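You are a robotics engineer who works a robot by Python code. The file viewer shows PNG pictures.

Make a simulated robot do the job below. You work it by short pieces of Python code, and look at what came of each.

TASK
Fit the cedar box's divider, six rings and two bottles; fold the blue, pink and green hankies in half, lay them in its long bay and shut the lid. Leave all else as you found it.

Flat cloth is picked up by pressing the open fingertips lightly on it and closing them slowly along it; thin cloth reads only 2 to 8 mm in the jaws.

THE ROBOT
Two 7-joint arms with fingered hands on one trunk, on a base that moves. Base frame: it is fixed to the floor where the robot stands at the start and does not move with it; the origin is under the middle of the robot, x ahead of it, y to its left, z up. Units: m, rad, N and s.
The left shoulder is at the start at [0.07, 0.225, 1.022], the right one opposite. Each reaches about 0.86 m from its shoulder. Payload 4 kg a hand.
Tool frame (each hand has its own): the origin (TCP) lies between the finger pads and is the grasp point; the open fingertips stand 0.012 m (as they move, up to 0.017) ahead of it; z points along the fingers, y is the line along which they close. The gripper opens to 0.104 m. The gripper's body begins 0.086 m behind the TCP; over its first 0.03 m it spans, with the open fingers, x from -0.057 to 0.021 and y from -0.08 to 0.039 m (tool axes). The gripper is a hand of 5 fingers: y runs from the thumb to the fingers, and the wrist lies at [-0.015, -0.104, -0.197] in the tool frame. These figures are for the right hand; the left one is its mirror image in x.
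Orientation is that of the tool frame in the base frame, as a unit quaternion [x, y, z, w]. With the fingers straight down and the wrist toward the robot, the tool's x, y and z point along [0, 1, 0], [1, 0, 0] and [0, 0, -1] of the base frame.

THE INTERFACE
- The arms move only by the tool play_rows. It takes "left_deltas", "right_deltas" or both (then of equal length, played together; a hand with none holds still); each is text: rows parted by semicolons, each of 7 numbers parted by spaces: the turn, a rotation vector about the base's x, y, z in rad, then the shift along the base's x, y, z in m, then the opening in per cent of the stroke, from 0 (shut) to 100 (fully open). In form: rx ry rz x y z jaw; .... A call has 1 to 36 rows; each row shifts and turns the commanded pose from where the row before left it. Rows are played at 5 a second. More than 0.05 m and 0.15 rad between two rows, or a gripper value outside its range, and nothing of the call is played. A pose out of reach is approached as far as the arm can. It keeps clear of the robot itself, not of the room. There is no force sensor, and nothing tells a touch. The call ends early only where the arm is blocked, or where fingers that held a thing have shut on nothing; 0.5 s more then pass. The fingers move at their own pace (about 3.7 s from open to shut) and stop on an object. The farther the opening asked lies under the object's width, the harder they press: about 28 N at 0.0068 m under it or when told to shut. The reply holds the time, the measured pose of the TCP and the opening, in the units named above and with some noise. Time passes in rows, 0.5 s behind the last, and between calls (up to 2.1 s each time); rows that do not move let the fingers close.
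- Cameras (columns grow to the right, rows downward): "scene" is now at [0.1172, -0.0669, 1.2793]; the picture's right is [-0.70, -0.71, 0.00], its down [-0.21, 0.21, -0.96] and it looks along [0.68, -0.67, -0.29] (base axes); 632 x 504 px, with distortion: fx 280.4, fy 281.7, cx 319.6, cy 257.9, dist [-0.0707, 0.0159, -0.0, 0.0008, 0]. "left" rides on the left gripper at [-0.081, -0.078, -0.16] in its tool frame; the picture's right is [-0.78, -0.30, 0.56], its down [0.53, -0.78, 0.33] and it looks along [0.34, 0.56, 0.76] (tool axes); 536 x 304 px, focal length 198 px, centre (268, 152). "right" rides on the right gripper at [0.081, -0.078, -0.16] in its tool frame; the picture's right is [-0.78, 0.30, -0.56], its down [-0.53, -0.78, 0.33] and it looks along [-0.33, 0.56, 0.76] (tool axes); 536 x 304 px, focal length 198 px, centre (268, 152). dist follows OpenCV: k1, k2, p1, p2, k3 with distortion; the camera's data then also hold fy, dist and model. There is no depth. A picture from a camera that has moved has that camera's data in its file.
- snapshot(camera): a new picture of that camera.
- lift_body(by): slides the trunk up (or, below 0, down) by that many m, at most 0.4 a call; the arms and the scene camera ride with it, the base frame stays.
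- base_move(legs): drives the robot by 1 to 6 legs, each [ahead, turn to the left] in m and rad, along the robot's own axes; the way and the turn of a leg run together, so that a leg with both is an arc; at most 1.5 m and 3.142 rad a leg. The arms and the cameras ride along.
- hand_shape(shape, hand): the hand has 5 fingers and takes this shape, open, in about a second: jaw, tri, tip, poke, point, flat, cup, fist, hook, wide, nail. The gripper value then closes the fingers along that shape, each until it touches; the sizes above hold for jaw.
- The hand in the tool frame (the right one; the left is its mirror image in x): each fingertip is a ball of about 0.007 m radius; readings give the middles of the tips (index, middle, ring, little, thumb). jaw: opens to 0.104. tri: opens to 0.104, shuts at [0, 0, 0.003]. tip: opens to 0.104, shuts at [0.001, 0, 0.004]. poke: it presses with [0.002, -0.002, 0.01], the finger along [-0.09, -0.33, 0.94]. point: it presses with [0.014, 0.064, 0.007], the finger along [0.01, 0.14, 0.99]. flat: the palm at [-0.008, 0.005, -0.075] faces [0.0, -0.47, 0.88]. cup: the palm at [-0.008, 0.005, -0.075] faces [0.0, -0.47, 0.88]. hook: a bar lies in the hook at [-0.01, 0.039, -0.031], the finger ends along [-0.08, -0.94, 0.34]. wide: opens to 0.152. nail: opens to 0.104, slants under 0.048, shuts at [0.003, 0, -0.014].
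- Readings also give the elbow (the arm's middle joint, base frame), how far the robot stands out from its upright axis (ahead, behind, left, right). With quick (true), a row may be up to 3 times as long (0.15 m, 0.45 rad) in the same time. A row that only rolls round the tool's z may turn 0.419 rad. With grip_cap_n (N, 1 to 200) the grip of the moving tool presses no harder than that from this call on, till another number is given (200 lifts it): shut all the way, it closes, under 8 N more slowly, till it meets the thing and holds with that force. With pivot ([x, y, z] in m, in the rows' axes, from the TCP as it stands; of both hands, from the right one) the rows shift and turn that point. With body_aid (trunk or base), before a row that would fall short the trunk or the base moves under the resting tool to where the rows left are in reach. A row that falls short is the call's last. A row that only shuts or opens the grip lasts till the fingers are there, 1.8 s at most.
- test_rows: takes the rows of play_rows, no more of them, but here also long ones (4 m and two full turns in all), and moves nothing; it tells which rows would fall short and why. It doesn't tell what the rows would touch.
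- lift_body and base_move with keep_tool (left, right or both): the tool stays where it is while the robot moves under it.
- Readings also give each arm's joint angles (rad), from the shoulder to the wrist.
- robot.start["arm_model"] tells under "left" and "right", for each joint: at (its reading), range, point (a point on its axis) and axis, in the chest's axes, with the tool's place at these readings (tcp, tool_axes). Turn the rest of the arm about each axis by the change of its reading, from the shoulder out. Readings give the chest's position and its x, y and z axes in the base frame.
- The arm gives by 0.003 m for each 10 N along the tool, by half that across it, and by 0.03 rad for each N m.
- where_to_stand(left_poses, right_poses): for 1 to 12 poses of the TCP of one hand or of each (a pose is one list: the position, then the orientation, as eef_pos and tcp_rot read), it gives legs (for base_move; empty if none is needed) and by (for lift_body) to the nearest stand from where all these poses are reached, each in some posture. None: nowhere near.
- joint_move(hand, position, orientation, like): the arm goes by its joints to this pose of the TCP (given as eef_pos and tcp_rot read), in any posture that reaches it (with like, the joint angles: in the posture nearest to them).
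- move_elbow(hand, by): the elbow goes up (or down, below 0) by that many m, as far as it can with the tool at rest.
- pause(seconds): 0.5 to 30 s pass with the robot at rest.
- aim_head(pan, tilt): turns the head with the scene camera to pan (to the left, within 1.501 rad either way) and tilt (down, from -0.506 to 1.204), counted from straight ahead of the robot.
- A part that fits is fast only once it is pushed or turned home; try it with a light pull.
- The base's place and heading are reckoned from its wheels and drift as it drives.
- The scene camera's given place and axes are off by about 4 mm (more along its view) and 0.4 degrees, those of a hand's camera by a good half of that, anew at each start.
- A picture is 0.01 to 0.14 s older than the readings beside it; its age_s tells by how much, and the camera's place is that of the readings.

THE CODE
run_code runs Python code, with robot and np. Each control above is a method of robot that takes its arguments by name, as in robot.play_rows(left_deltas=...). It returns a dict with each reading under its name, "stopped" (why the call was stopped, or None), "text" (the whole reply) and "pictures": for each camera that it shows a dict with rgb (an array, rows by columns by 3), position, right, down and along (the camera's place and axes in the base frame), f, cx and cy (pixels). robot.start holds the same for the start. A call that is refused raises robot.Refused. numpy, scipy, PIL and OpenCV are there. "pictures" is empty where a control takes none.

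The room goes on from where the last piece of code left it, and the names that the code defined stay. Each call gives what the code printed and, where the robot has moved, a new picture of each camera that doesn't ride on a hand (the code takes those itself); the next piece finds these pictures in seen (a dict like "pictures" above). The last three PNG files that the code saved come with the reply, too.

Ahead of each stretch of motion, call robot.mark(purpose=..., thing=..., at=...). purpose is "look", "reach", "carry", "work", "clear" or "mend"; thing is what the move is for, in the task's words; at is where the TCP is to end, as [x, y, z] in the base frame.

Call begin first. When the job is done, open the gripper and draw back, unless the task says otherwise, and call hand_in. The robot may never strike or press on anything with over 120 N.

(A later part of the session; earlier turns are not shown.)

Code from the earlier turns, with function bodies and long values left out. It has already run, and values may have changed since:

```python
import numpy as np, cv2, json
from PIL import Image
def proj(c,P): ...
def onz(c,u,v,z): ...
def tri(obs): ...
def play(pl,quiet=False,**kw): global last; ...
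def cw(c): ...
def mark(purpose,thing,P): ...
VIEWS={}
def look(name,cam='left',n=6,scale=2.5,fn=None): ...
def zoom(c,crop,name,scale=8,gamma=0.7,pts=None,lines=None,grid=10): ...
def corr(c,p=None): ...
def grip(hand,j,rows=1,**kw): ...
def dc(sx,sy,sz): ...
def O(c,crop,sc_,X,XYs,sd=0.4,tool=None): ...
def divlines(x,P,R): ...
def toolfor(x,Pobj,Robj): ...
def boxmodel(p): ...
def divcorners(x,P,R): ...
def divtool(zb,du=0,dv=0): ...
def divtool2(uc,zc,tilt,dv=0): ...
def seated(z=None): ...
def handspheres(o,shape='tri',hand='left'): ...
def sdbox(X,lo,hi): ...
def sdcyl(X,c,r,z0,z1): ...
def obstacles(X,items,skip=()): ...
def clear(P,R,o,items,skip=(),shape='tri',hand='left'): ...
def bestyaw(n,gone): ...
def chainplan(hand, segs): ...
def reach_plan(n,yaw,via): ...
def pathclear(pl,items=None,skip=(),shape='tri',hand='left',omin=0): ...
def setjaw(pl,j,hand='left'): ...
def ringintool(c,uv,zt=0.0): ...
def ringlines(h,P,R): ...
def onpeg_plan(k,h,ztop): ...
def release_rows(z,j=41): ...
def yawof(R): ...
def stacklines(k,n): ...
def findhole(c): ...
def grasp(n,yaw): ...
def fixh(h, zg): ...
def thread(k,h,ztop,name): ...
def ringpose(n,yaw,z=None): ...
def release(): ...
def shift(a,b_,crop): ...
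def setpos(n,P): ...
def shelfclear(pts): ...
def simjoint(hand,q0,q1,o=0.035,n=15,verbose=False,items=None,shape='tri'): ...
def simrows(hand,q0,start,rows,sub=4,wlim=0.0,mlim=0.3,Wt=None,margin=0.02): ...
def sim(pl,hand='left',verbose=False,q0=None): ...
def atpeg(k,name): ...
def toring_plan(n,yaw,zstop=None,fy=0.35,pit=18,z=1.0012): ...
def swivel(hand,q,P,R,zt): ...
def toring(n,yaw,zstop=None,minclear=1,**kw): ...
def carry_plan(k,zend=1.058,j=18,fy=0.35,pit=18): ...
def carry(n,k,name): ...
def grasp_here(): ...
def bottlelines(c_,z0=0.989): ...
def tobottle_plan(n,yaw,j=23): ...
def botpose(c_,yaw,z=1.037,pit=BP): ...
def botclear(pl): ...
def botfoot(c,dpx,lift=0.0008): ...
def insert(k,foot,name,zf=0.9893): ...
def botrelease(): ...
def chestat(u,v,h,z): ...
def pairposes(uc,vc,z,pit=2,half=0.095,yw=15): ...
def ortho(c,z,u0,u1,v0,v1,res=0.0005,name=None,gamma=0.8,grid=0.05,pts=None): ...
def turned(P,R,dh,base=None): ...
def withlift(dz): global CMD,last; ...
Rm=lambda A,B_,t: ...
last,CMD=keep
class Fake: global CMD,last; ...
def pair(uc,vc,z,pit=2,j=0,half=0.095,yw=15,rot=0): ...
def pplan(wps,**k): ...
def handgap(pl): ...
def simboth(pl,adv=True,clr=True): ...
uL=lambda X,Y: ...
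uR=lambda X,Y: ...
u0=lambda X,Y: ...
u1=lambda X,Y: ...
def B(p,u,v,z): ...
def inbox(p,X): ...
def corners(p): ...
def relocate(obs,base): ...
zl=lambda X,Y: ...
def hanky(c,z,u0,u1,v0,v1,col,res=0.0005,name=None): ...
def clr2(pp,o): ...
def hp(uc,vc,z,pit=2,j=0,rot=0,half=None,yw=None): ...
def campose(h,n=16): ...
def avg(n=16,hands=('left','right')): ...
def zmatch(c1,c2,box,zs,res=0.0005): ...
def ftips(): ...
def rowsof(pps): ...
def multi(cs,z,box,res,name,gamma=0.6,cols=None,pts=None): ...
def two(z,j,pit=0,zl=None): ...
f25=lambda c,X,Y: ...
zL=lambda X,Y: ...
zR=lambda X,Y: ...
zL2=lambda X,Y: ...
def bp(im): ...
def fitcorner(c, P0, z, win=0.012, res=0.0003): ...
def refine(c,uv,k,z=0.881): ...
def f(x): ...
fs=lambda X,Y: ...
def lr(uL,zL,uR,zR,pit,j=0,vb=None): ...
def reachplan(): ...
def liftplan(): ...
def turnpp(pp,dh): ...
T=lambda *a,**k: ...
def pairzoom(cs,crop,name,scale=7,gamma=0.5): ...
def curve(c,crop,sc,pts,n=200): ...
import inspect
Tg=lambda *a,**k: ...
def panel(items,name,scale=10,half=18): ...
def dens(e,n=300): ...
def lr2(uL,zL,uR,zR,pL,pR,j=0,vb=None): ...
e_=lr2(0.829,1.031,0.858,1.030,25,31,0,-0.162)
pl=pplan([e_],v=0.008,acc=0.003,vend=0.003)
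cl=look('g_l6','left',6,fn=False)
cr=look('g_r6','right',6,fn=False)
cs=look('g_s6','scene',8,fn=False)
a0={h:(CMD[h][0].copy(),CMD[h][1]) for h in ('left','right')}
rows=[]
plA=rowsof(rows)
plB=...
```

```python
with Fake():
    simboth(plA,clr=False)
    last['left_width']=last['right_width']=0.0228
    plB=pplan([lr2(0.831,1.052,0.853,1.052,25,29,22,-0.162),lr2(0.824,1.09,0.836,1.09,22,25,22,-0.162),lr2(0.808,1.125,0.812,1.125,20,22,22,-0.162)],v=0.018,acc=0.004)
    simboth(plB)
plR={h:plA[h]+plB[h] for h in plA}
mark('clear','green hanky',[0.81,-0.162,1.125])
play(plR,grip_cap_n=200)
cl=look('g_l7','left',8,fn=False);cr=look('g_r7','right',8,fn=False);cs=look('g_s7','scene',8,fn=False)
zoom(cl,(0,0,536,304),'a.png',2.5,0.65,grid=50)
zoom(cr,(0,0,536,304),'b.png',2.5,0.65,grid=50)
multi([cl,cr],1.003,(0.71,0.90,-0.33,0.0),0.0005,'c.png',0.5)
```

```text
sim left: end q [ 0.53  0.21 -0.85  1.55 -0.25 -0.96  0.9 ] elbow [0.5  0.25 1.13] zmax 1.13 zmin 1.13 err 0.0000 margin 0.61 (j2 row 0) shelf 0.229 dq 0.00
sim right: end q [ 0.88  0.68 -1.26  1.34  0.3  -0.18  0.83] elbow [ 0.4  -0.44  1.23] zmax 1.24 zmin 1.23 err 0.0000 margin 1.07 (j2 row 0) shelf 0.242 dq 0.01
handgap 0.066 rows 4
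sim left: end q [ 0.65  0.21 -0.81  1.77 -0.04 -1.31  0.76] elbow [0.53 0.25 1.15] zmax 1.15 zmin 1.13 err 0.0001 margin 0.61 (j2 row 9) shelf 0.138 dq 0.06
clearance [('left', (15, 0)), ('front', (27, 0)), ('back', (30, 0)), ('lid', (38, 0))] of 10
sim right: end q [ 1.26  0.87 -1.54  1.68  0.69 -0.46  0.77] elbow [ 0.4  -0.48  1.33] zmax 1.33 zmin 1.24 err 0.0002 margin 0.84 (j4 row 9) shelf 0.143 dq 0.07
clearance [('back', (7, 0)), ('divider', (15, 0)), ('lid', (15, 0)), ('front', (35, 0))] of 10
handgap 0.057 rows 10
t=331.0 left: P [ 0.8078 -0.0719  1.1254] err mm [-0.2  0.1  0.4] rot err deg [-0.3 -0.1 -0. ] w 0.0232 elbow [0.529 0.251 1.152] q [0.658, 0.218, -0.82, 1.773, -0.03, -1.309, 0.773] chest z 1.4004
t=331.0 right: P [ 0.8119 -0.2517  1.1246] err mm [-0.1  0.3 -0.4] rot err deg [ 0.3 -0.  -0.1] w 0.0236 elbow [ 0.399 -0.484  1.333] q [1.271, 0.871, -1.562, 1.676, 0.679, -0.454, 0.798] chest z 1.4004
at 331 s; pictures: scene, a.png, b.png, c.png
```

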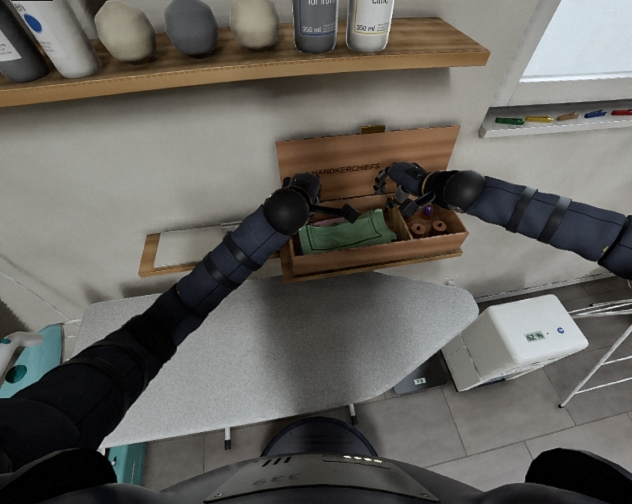

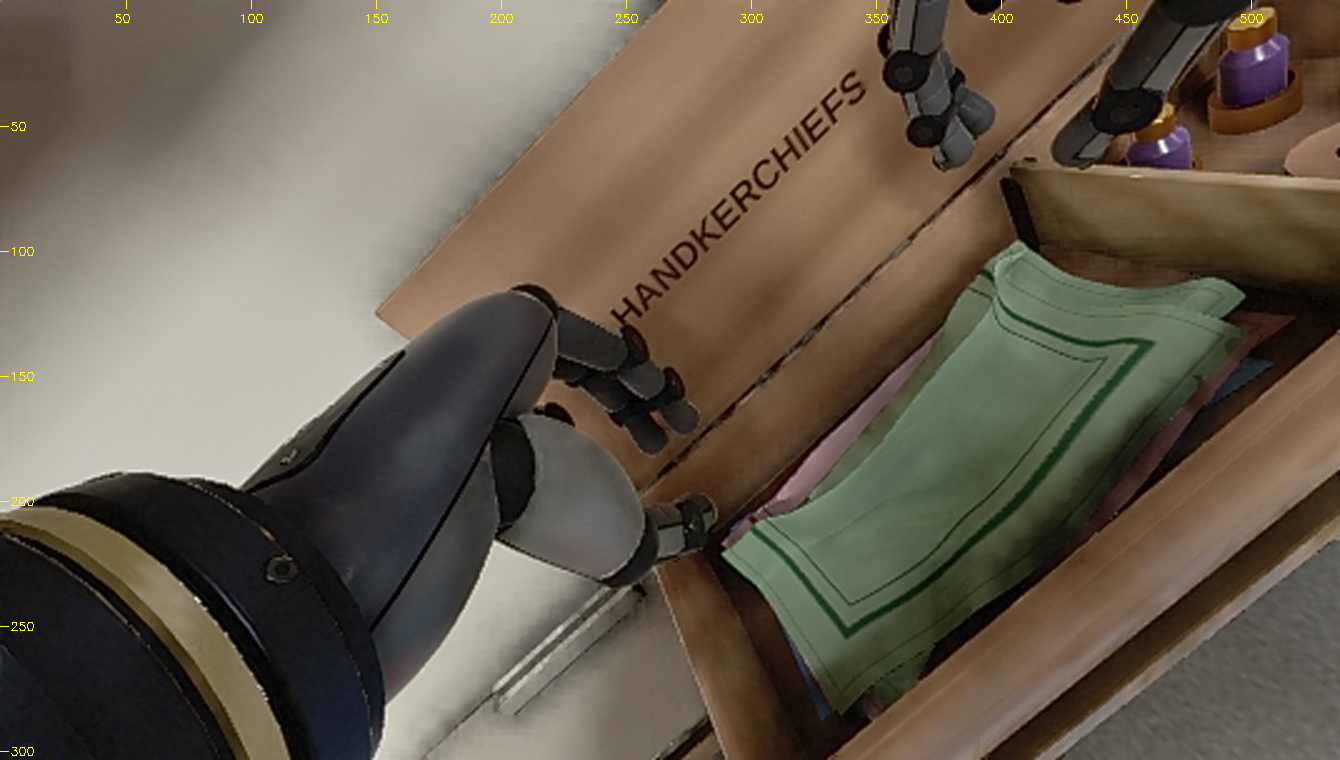

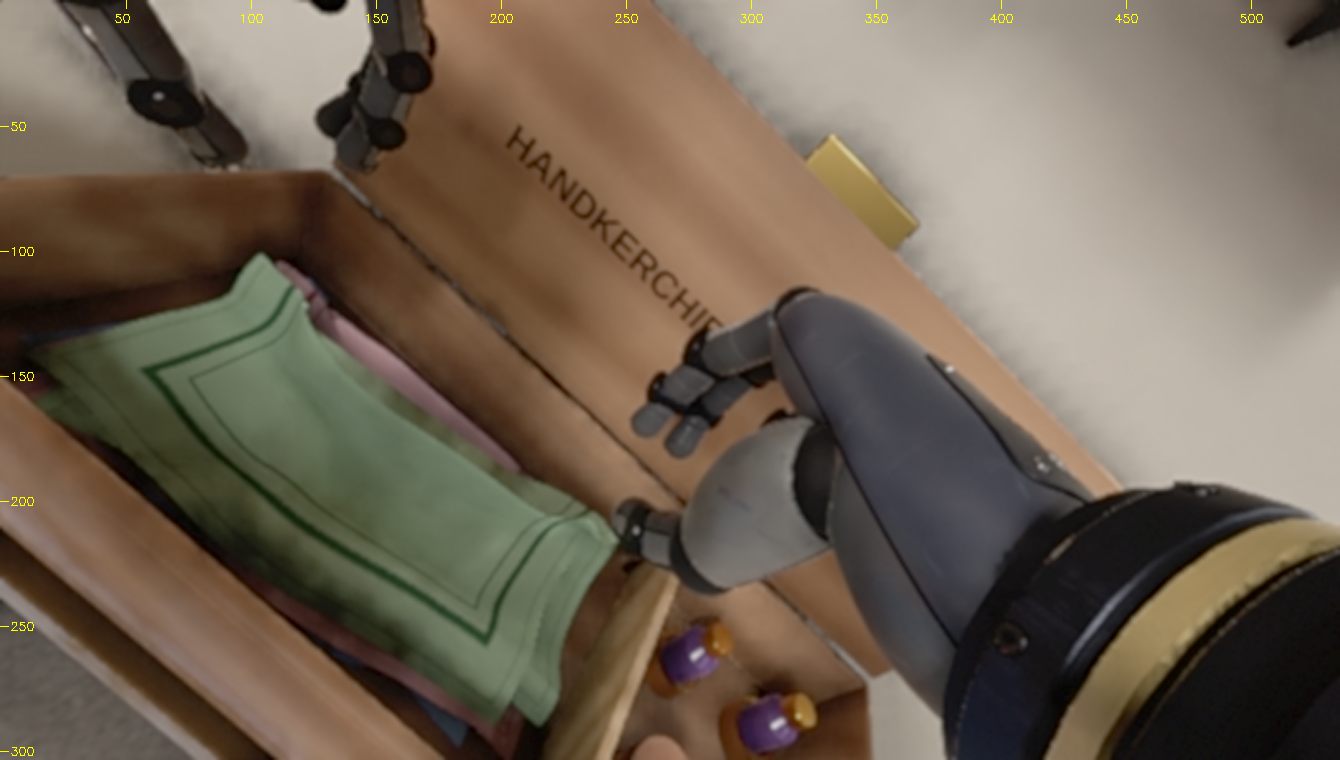

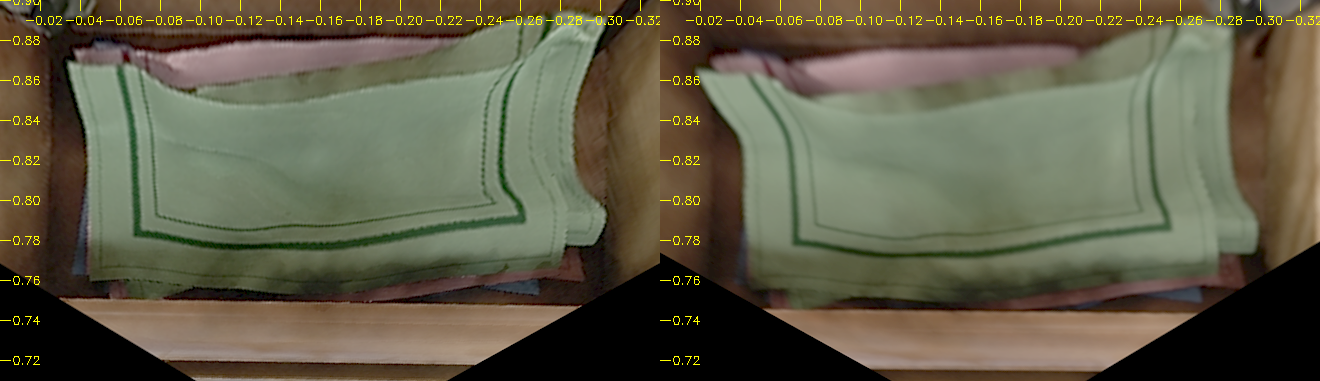

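```python
zoom(cl,(275,85,525,300),'a.png',5,0.6,grid=20)
zoom(cr,(0,85,260,304),'b.png',5,0.6,grid=20)
zoom(cs,(290,195,410,265),'c.png',10,0.6,grid=10)
```

```text
at 331 s; pictures: a.png, b.png, c.png
```

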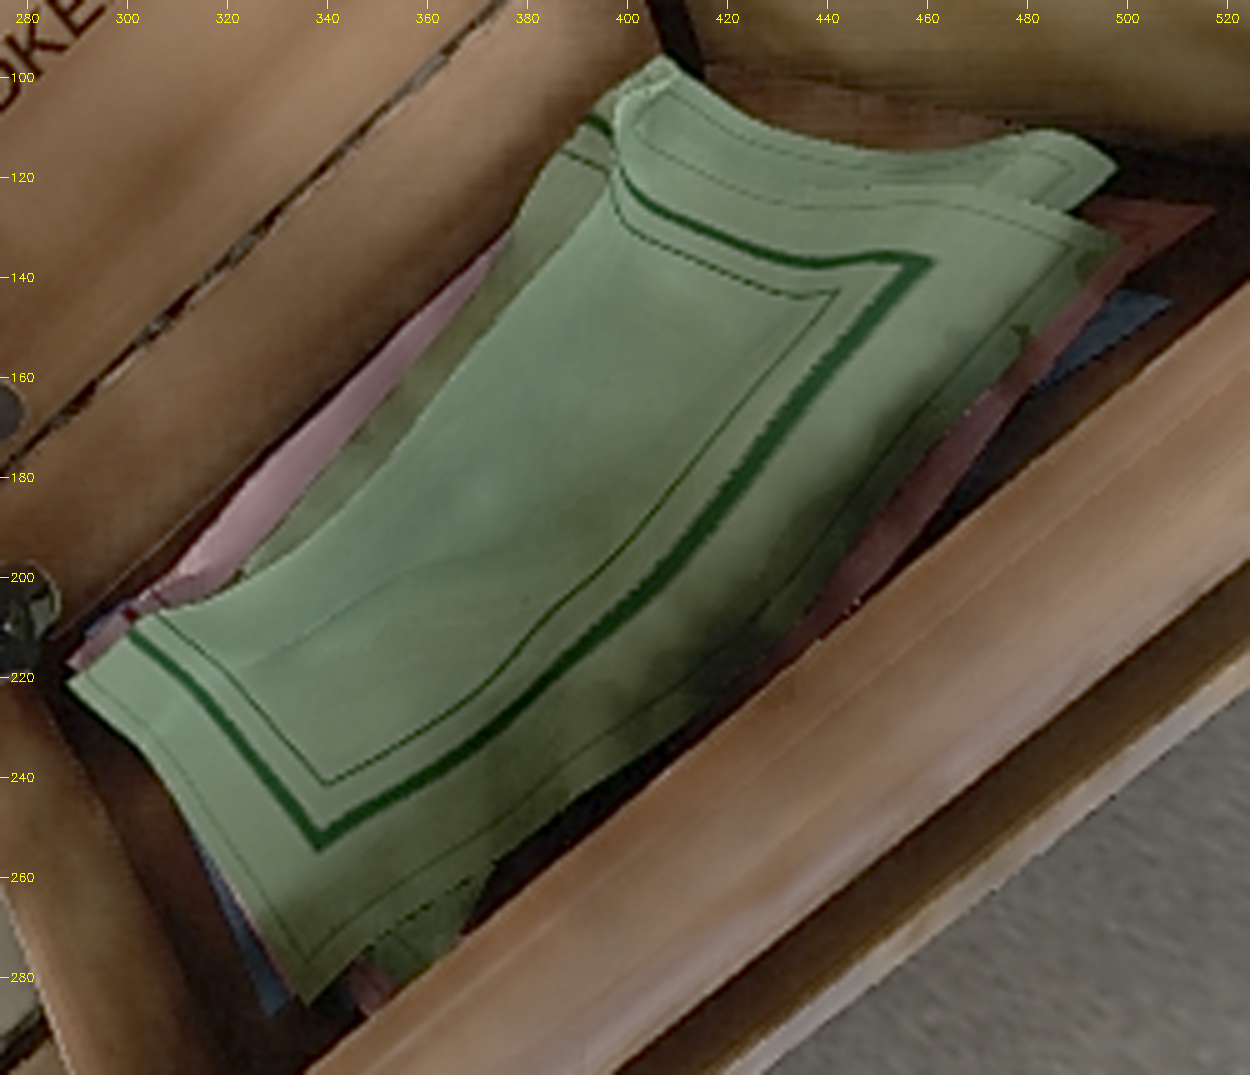

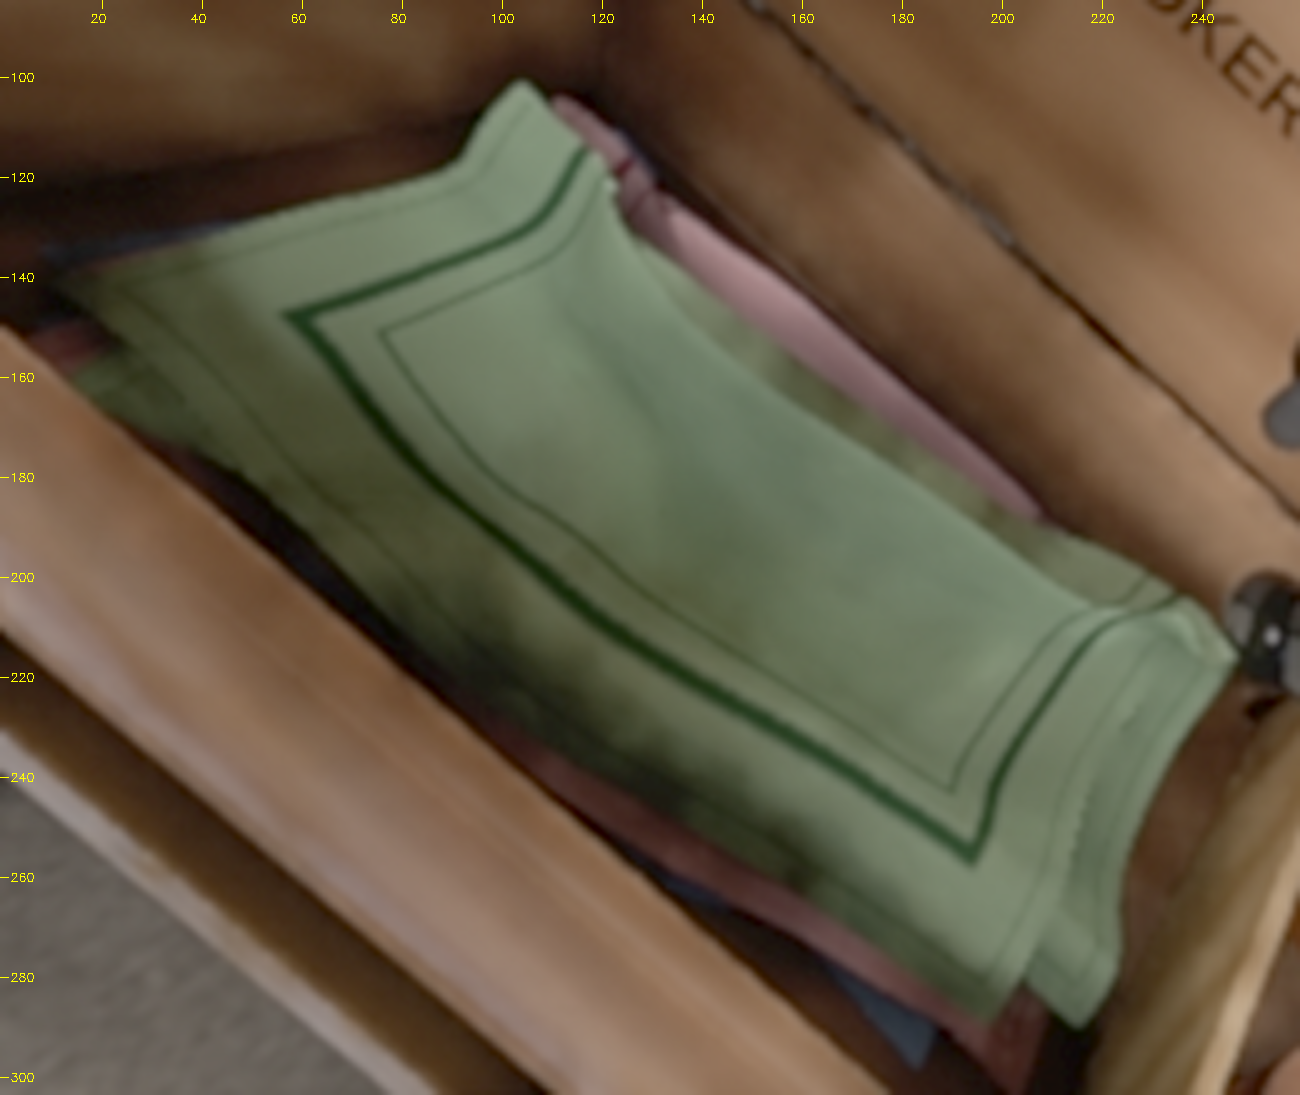

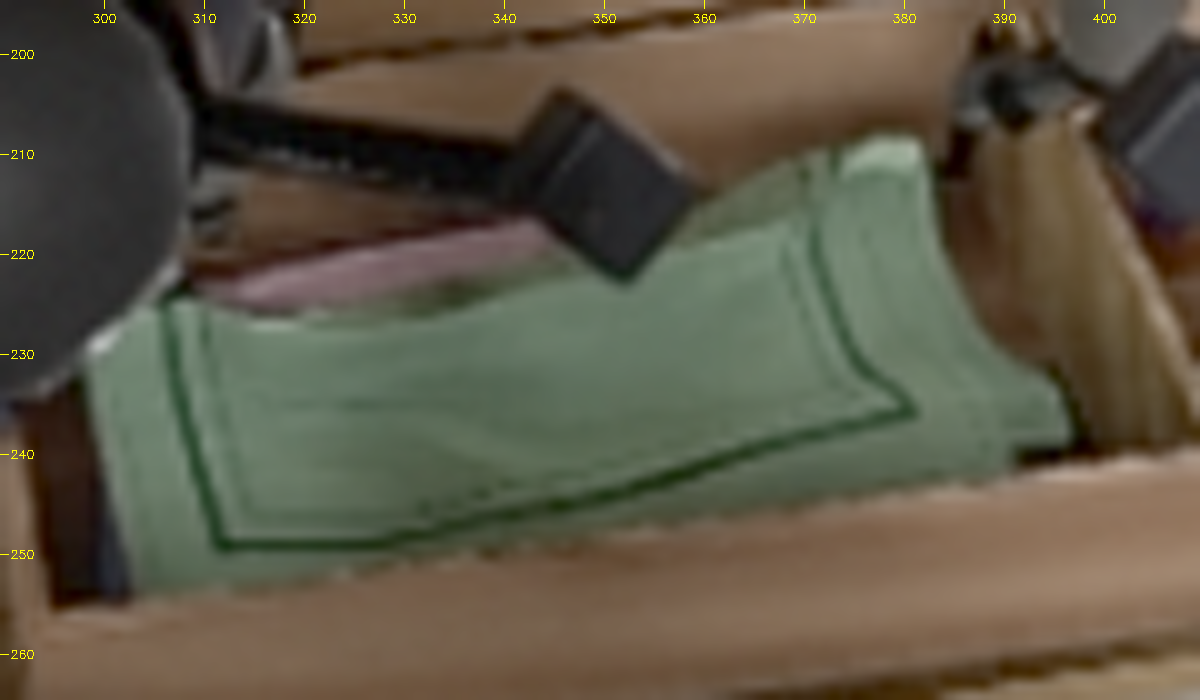

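```python
GP={}
for n,ob in {'foldL end':[(cl,288,221),(cr,104,100.5)],'foldL dark':[(cl,301,211),(cr,117,114)],'foldR end':[(cl,407.5,95.5),(cr,247,216)],'foldR dark':[(cl,392,108),(cr,235,203)],'foldR dark2':[(cl,398,118),(cr,222,209)],
 'top FL':[(cl,336,285),(cr,8,140)],'top FR':[(cl,499,132.5),(cr,198,288)],'bot FR':[(cl,498,118),(cr,215.5,290)],'dkFL':[(cl,338,255),(cr,56,147.5)],'dkFR':[(cl,461.5,137),(cr,195,257)],
 'pink FR':[(cl,518,126.5),(cr,204,304)],'blue FR':[(cl,509,145),(cr,183.5,298)],'pink foldL':[(cl,288,217),(cr,111,104)],'bot FL side':[(cl,347,275),(cr,25,154)]}.items():
    P,e=tri(ob);GP[n]=P;print(n,P,e)
```

```text
foldL end [ 0.8388 -0.0446  1.0362] [0.0016, 0.0016]
foldL dark [ 0.8376 -0.0668  1.0349] [0.0013, 0.0013]
foldR end [ 0.8574 -0.2767  1.0353] [0.0013, 0.0013]
foldR dark [ 0.8598 -0.2521  1.0356] [0.0013, 0.0013]
foldR dark2 [ 0.8435 -0.2434  1.0301] [0.0025, 0.0025]
top FL [ 0.7554 -0.0472  1.0089] [0.0023, 0.0023]
top FR [ 0.7648 -0.2778  1.0052] [0.001, 0.001]
bot FR [ 0.7772 -0.2978  1.0006] [0.0017, 0.0017]
dkFL [ 0.7787 -0.0673  1.0054] [0.002, 0.002]
dkFR [ 0.781  -0.2539  1.0155] [0.0009, 0.0009]
pink FR [ 0.7599 -0.2941  0.9991] [0.0012, 0.0012]
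blue FR [ 0.7533 -0.2721  0.9975] [0.0015, 0.0015]
pink foldL [ 0.8491 -0.0454  1.0291] [0.0023, 0.0023]
bot FL side [ 0.7585 -0.0619  1.0019] [0.0024, 0.0024]
at 331 s; pictures: none, as the robot has not moved
```

```python
for k,c_ in list(VIEWS.items()):
    if c_.get('cam') in('left','right') and 'tool' in c_ and c_['tool'][0][0]>0.77 and -0.28<c_['tool'][0][1]<-0.04 and c_['tool'][0][2]>1.09: print(k,np.round(c_['tool'][0],3),end=' | ')
```

```text
L3 [ 0.8  -0.16  1.13] | L19 [ 0.78  -0.199  1.116] | L67 [ 0.773 -0.073  1.2  ] | R67 [ 0.772 -0.253  1.2  ] | L70 [ 0.8   -0.074  1.11 ] | R70 [ 0.8   -0.254  1.11 ] | L74 [ 0.771 -0.074  1.171] | R74 [ 0.77  -0.253  1.17 ] | L76 [ 0.795 -0.068  1.115] | R76 [ 0.795 -0.248  1.115] | g_l7 [ 0.808 -0.072  1.125] | g_r7 [ 0.812 -0.252  1.125] |
at 331 s; pictures: none, as the robot has not moved
```

```python
def side(a,b_,name):
    zoom(VIEWS[a],(270,70,536,304),'/tmp/_a.bmp',2.8,0.6,grid=20);zoom(VIEWS[b_],(0,70,266,304),'/tmp/_b.bmp',2.8,0.6,grid=20)
    Image.fromarray(np.hstack([np.array(Image.open('/tmp/_a.bmp')),np.array(Image.open('/tmp/_b.bmp'))])).save(name)
side('L70','R70','a.png');side('L76','R76','b.png');side('g_l7','g_r7','c.png')
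```

```text
at 331 s; pictures: a.png, b.png, c.png
```

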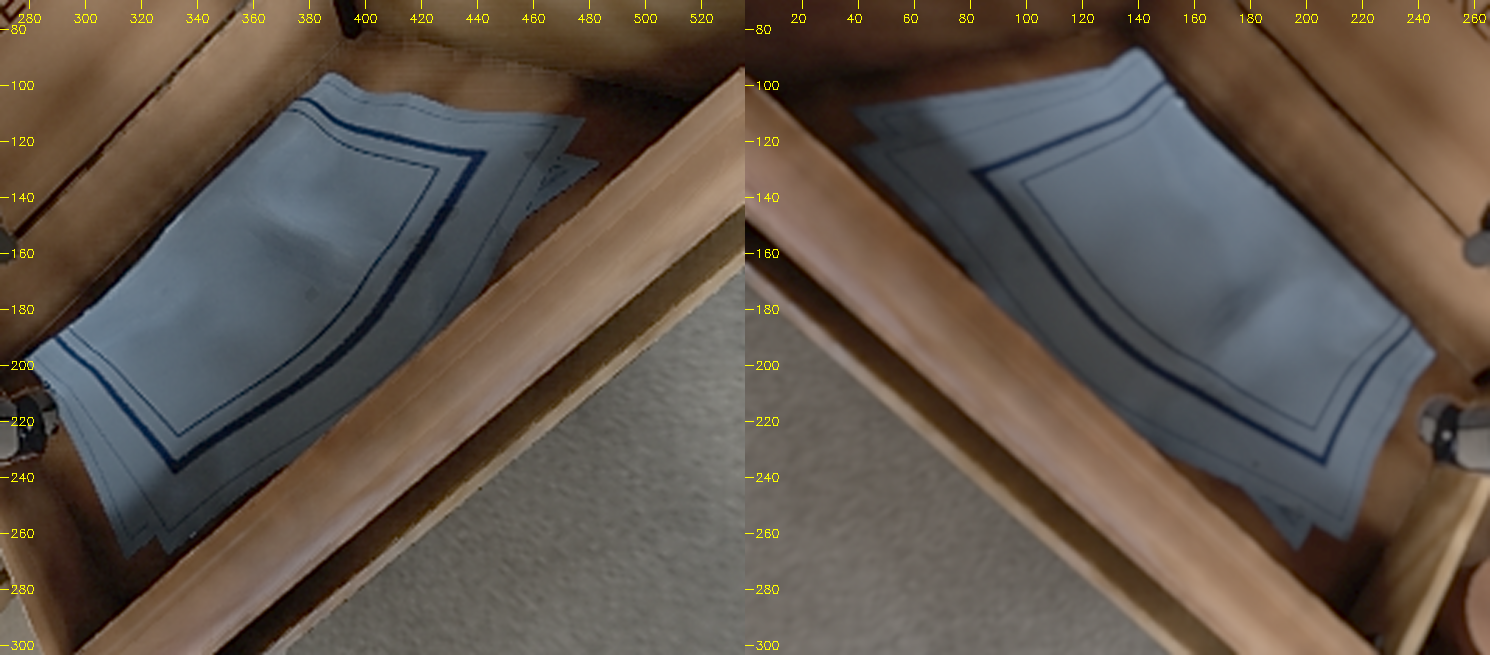

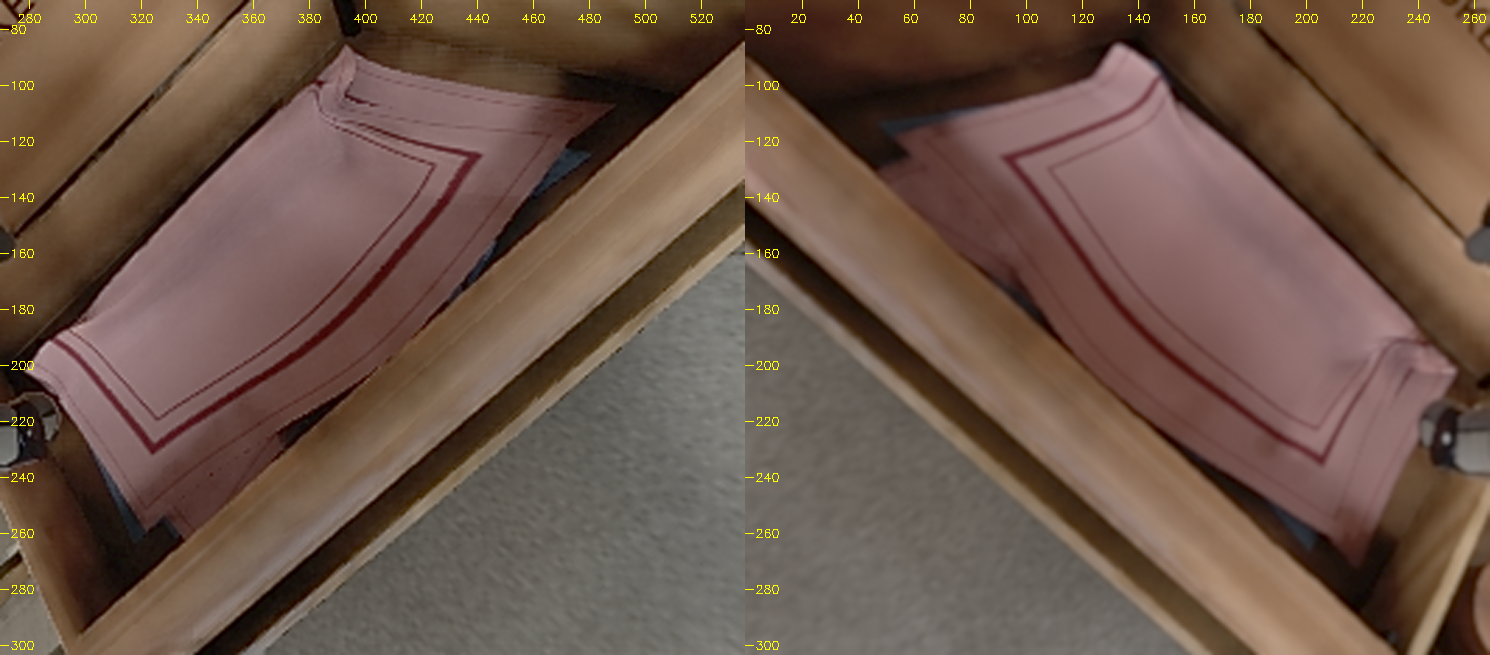

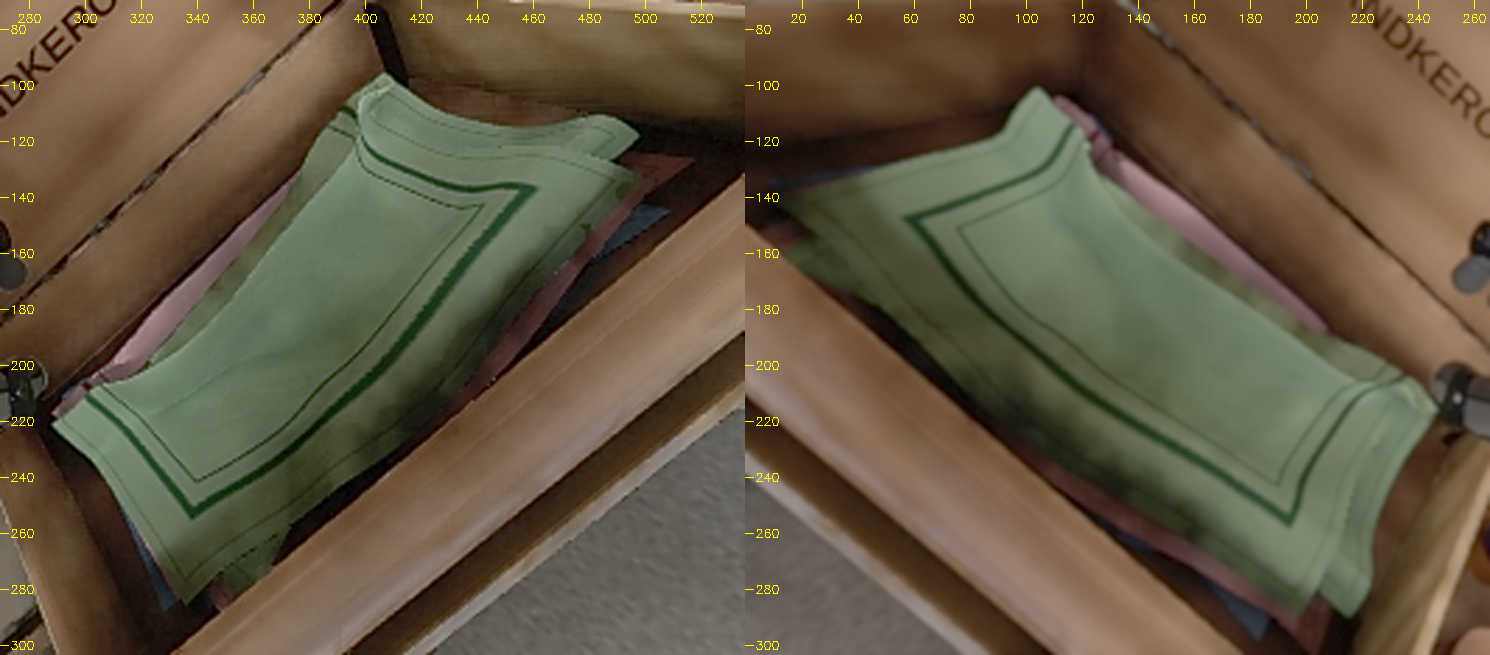

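```python
V=VIEWS
for n,ob in {'blue R':[(V['L70'],388,95.5),(V['R70'],246,197)],'blue Rd':[(V['L70'],378,104.5),(V['R70'],237,187)],'blue L':[(V['L70'],280,198),(V['R70'],139,86.5)],'blue Ld':[(V['L70'],290,190),(V['R70'],150,99)],'blue FR':[(V['L70'],478.5,112),(V['R70'],214,263)],
 'pink R':[(V['L76'],393,86),(V['R76'],253,202)],'pink L':[(V['L76'],281,199),(V['R76'],132,85)],'pink Ld':[(V['L76'],290,192),(V['R76'],147,98)],'pink dkFR':[(V['L76'],441,124.5),(V['R76'],206.5,236)],'pink dkFL':[(V['L76'],324.5,231.5),(V['R76'],91.5,125.5)]}.items():
    print(n,*tri(ob))
```

```text
blue R [ 0.8628 -0.2672  1.0102] [0.0018, 0.0018]
blue Rd [ 0.8589 -0.2458  1.0164] [0.0016, 0.0016]
blue L [ 0.8561 -0.0537  1.0253] [0.0011, 0.0011]
blue Ld [ 0.8603 -0.0712  1.0176] [0.001, 0.001]
blue FR [ 0.7671 -0.2839  1.0017] [0.0019, 0.0019]
pink R [ 0.8548 -0.2728  1.0235] [0.0026, 0.0026]
pink L [ 0.834  -0.0534  1.0452] [0.0023, 0.0023]
pink Ld [ 0.8494 -0.065   1.0267] [0.0008, 0.0008]
pink dkFR [ 0.7791 -0.2513  1.0064] [0.0018, 0.0018]
pink dkFL [ 0.7809 -0.0664  1.0082] [0.0017, 0.0017]
at 331 s; pictures: none, as the robot has not moved
```

```python
Pt=np.array([0.92,-0.237,1.245])
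items=[]
for k in ['g_l3','g_r3','g_r4','g_r7','g_s7','g_l4','g_r5','g_r6','g_l7','g_l2','g_r2']:
    c_=VIEWS[k];uv=proj(c_,Pt)[0];print(k,np.round(uv),np.round(c_['position'],3))
def crops(lst,name,half=32,scale=7,cols=3,gamma=0.7,lines=None):
    ims=[]
    for k,P in lst:
        c_=VIEWS[k];uv=proj(c_,P)[0];x,y=int(uv[0]),int(uv[1]);H,Wd=c_['rgb'].shape[:2]
        x0=int(np.clip(x-half,0,Wd-2*half));y0=int(np.clip(y-half,0,H-2*half))
        zoom(c_,(x0,y0,x0+2*half,y0+2*half),'/tmp/_p.bmp',scale,gamma,grid=10,lines=lines);ims.append(np.array(Image.open('/tmp/_p.bmp')))
    while len(ims)%cols: ims.append(ims[0]*0)
    Image.fromarray(np.vstack([np.hstack(ims[i:i+cols]) for i in range(0,len(ims),cols)])).save(name)
crops([(k,Pt) for k in ['g_l3','g_r3','g_r4','g_r7','g_s7','g_l4']],'a.png')
```

```text
g_l3 [280.  57.] [ 0.496 -0.097  1.298]
g_r3 [304. 104.] [ 0.494 -0.212  1.3  ]
g_r4 [355.  69.] [ 0.623 -0.213  1.249]
g_r7 [350.  72.] [ 0.662 -0.217  1.244]
g_s7 [372. 129.] [0.324 0.002 1.601]
g_l4 [256. -17.] [ 0.598 -0.112  1.249]
g_r5 [434.  -9.] [ 0.682 -0.217  1.147]
g_r6 [425. -10.] [ 0.692 -0.22   1.127]
g_l7 [277. -31.] [ 0.661 -0.11   1.248]
g_l2 [1127. -617.] [0.506 0.118 1.298]
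g_r2 [678. 537.] [0.579 0.028 1.301]
at 331 s; pictures: a.png
```

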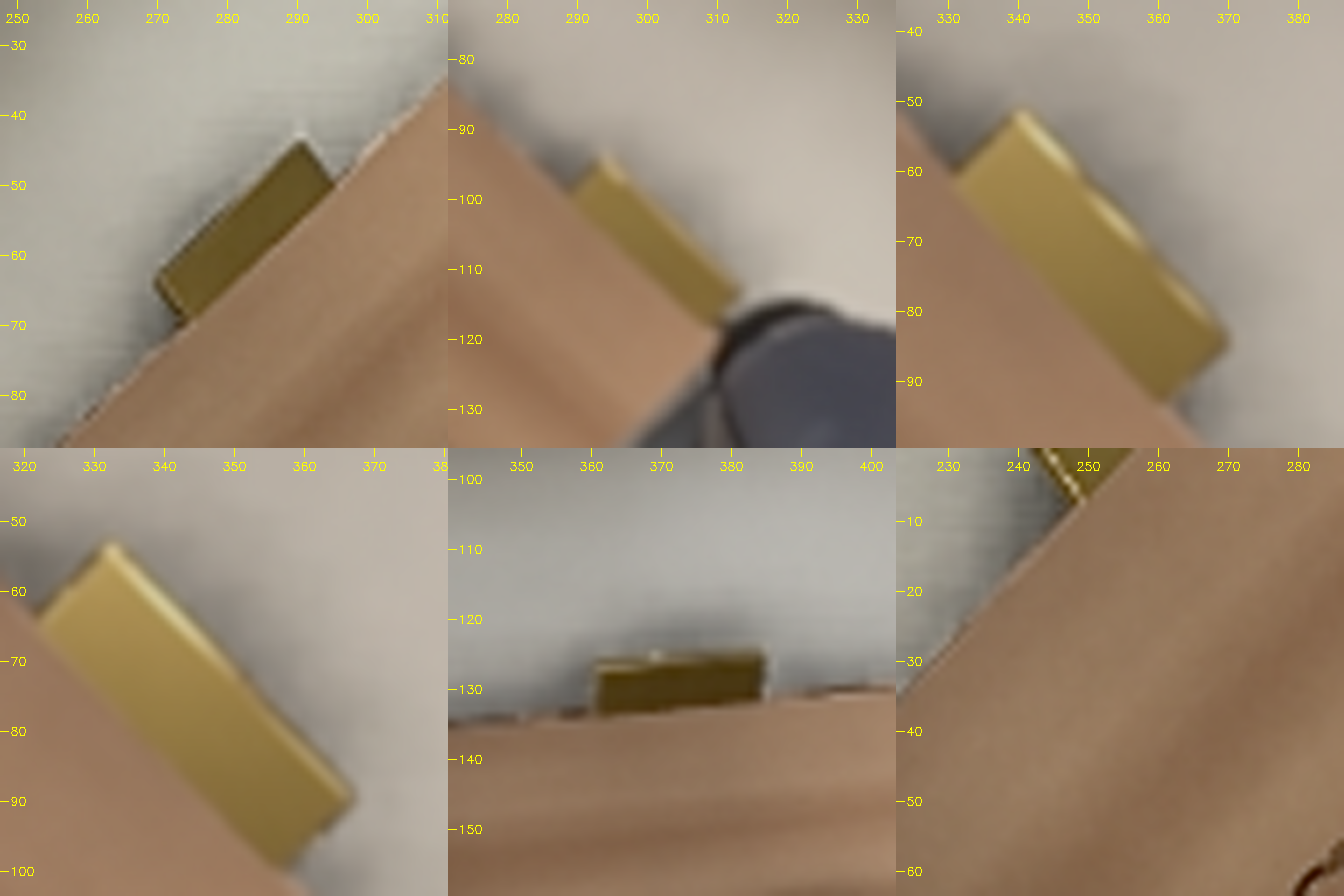

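```python
T={}
for n,ob in {'TL':[('g_l3',269.8,63.5),('g_r3',294,93.5),('g_r4',340.3,51),('g_r7',332.5,53),('g_s7',360.5,125.5)],
'TR':[('g_l3',290.5,43.5),('g_r3',313.5,113.5),('g_r4',370,84),('g_r7',367,89.5),('g_s7',384.8,124)],
'BL':[('g_l3',274.5,70),('g_r3',289,99),('g_r4',331,60.5),('g_r7',322,64),('g_s7',360.7,133.3),('g_l4',249,7.8)],
'BR':[('g_l3',295.3,50),('g_r4',360.7,93),('g_r7',357,99.3),('g_s7',384.6,131.3)]}.items():
    P,e=tri([(V[k],x,y) for k,x,y in ob]);T[n]=P;print(n,P,e)
Pc=np.array([0.917,-0.009,1.232]);cand=[]
for k,c_ in V.items():
    d=Pc-c_['position']
    if d@c_['along']<0.05: continue
    uv=proj(c_,Pc)[0];H,Wd=c_['rgb'].shape[:2]
    if 5<uv[0]<Wd-5 and 5<uv[1]<H-5: cand.append((round(np.degrees(np.arctan2(-d[1],d[0]))),k,np.round(c_['position'],2).tolist(),round(np.linalg.norm(d),2)))
cand.sort(reverse=True)
for x in cand[:14]: print(x)
```

```text
TL [ 0.9283 -0.2091  1.2474] [0.0048, 0.0032, 0.0024, 0.002, 0.004]
TR [ 0.9272 -0.2681  1.2468] [0.0048, 0.0041, 0.0026, 0.0021, 0.0043]
BL [ 0.9198 -0.209   1.2325] [0.0026, 0.0029, 0.002, 0.0021, 0.0038, 0.0021]
BR [ 0.9222 -0.2688  1.2325] [0.0028, 0.0031, 0.0027, 0.0031]
(42, 'R77', [0.47, 0.4, 1.24], np.float64(0.6))
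(9, 'g_s2', [0.31, 0.08, 1.6], np.float64(0.72))
(9, 'g_s', [0.31, 0.09, 1.6], np.float64(0.72))
(9, 'g_pre', [0.31, 0.09, 1.6], np.float64(0.72))
(9, 'S84', [0.31, 0.08, 1.6], np.float64(0.72))
(9, 'S83', [0.31, 0.09, 1.6], np.float64(0.72))
(9, 'S77', [0.31, 0.09, 1.6], np.float64(0.72))
(6, 'g_r2', [0.58, 0.03, 1.3], np.float64(0.35))
(1, 'g_s7', [0.32, 0.0, 1.6], np.float64(0.7))
(1, 'g_s6', [0.32, 0.0, 1.6], np.float64(0.7))
(1, 'g_s5', [0.32, 0.0, 1.6], np.float64(0.7))
(1, 'g_s4', [0.32, 0.0, 1.6], np.float64(0.7))
(1, 'g_s3', [0.32, 0.0, 1.6], np.float64(0.7))
(1, 'S76', [0.32, 0.0, 1.6], np.float64(0.7))
at 331 s; pictures: none, as the robot has not moved
```

```python
for n,ob in {'TL':[('g_l3',269.8,63.5),('g_r3',294,93.5),('g_r4',340.3,51),('g_r7',332.5,53)],
'TR':[('g_l3',290.5,43.5),('g_r3',313.5,113.5),('g_r4',370,84),('g_r7',367,89.5)],
'BL':[('g_l3',274.5,70),('g_r3',289,99),('g_r4',331,60.5),('g_r7',322,64),('g_l4',249,7.8)],
'BR':[('g_l3',295.3,50),('g_r4',360.7,93),('g_r7',357,99.3)]}.items():
    P,e=tri([(V[k],x,y) for k,x,y in ob]);print(n,P,e)
ks=['g_l3','g_l4','g_l5','g_l6','g_l7','g_r3','g_r4','g_r5','g_r6','g_r7']
def vis(P,ks=ks):
    out=[]
    for k in ks:
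        c_=V[k];d=np.array(P)-c_['position']
        if d@c_['along']<0.05: continue
        uv=proj(c_,np.array(P))[0];H,Wd=c_['rgb'].shape[:2]
        if 2<uv[0]<Wd-2 and 2<uv[1]<H-2: out.append((k,np.array(P)))
    return out
Pb=tri([(V['g_r3'],377,78),(V['g_r7'],515,17)]);print('bracket',Pb)
l1=vis([0.92,-0.009,1.232]);l2=vis([0.917,-0.468,1.232]);l3=vis(Pb[0])
print([k for k,_ in l1],[k for k,_ in l2],[k for k,_ in l3])
crops(l1,'a.png',half=18,scale=10,cols=4);crops(l2+l3,'b.png',half=18,scale=10,cols=4)
zoom(V['R77'],(0,0,536,304),'c.png',2.5,0.7,grid=50)
```

```text
TL [ 0.9109 -0.2079  1.2476] [0.0029, 0.0016, 0.0016, 0.0017]
TR [ 0.9077 -0.2632  1.2471] [0.0043, 0.0009, 0.0016, 0.0017]
BL [ 0.9094 -0.2077  1.2328] [0.0023, 0.0017, 0.001, 0.0015, 0.0006]
BR [ 0.9072 -0.2641  1.2331] [0.003, 0.0016, 0.0014]
bracket (array([ 0.939 , -0.3074,  1.3717]), [0.001, 0.001])
['g_l3', 'g_l4', 'g_l5', 'g_l6', 'g_l7', 'g_r3'] ['g_r3', 'g_r4', 'g_r7'] ['g_r3', 'g_r4', 'g_r7']
at 331 s; pictures: a.png, b.png, c.png
```

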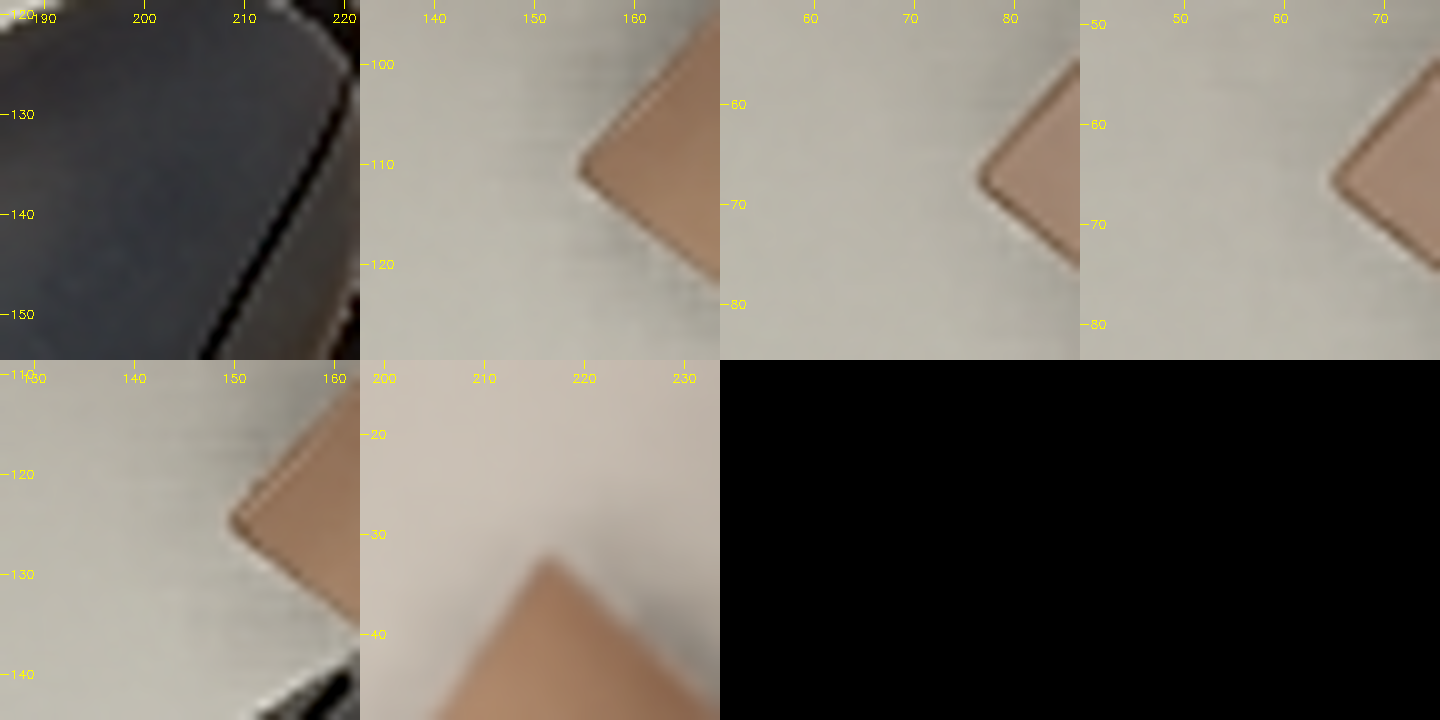

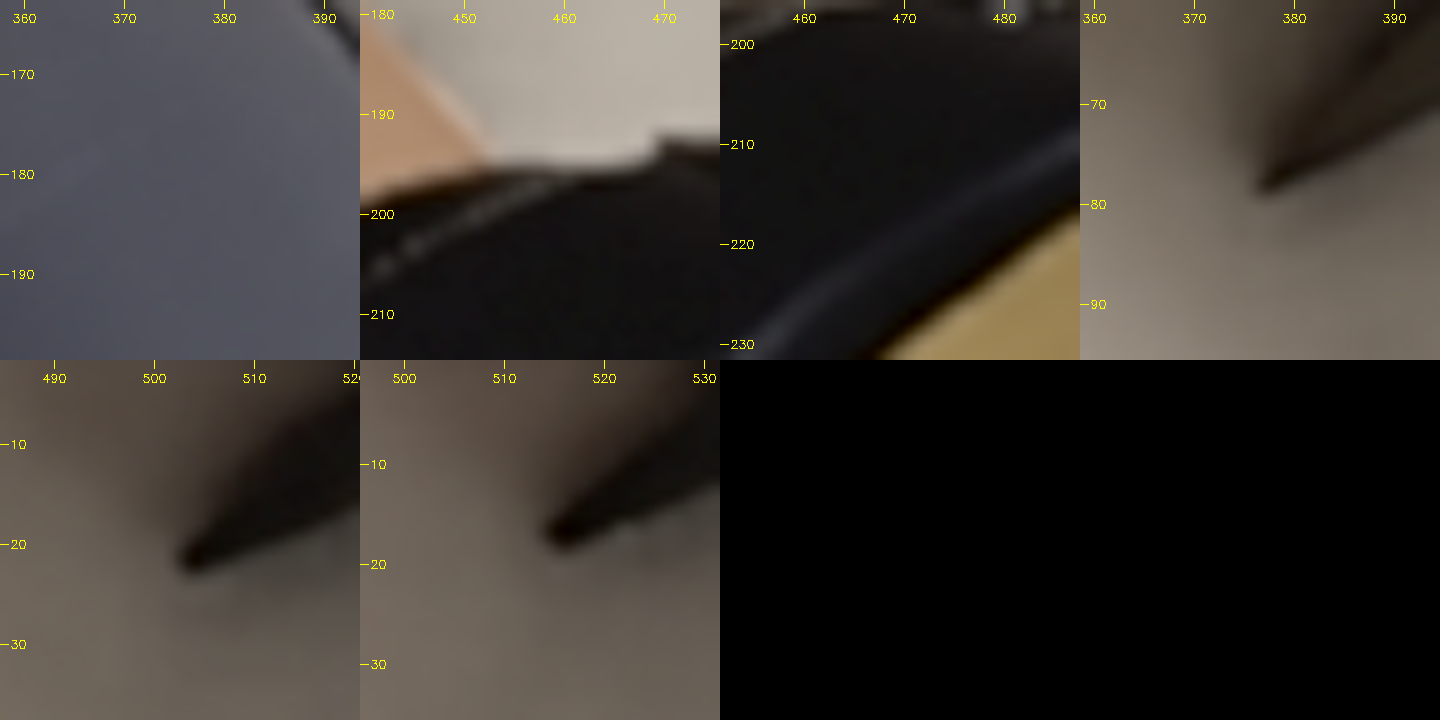

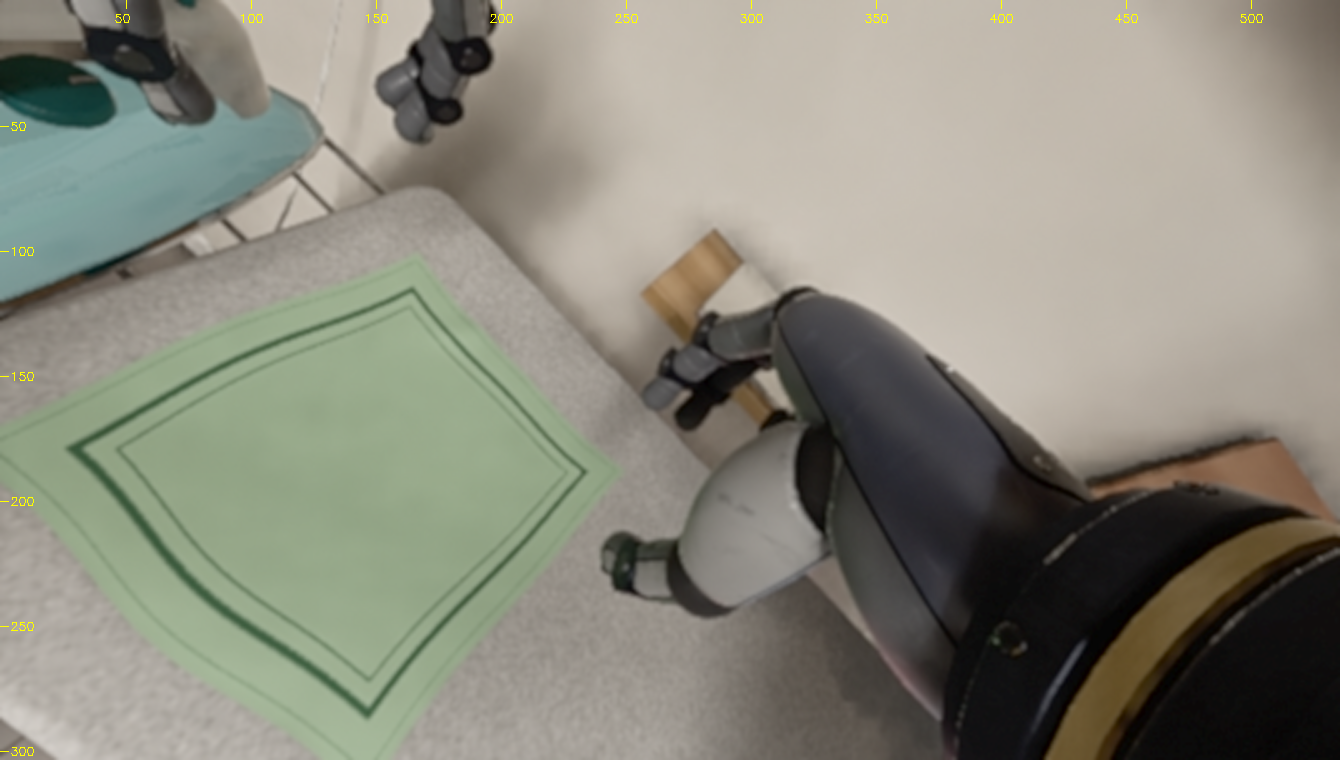

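```python
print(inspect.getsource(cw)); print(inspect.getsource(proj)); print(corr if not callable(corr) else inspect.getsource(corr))
def lidpt(v,r,al=np.radians(4)): 
    v=np.asarray(v,float);r=np.asarray(r,float)
    return np.stack([0.902+0.0085*v+r*np.sin(al),v,1.052+r*np.cos(al)],-1)
def lidrect(c_,v0=-0.30,v1=0.02,r0=-0.02,r1=0.21,res=0.0005):
    vs=np.arange(v1,v0,-res);rs=np.arange(r1,r0,-res);Rr,Vv=np.meshgrid(rs,vs,indexing='ij')
    P=lidpt(Vv,Rr).reshape(-1,3);px=proj(c_,P).reshape(Rr.shape+(2,)).astype(np.float32)
    return cv2.remap(c_['rgb'],px[...,0],px[...,1],cv2.INTER_CUBIC)
ks=['g_l3','g_l4','g_l5','g_l6','g_l7','g_r3','g_r4','g_r5','g_r6','g_r7','g_s3','g_s7']
RE={k:lidrect(V[k]) for k in ks}
ims=[cv2.resize(RE[k],None,fx=.6,fy=.6,interpolation=cv2.INTER_AREA) for k in ks]
Image.fromarray(np.vstack([np.hstack(ims[i:i+4]) for i in range(0,12,4)])).save('a.png')
```

```text
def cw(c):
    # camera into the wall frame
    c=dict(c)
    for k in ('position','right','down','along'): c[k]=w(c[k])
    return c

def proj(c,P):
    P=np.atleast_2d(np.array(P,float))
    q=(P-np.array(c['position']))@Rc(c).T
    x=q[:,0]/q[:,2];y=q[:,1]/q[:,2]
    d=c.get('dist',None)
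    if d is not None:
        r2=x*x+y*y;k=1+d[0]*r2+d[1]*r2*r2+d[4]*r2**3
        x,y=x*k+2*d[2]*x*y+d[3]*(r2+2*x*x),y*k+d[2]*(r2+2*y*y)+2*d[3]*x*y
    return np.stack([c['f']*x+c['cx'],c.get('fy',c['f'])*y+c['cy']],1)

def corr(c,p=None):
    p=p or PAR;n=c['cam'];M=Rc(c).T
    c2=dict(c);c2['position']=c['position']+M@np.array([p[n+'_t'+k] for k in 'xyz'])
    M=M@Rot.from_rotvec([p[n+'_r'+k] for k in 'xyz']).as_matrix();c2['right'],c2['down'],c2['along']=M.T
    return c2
at 331 s; pictures: a.png
```

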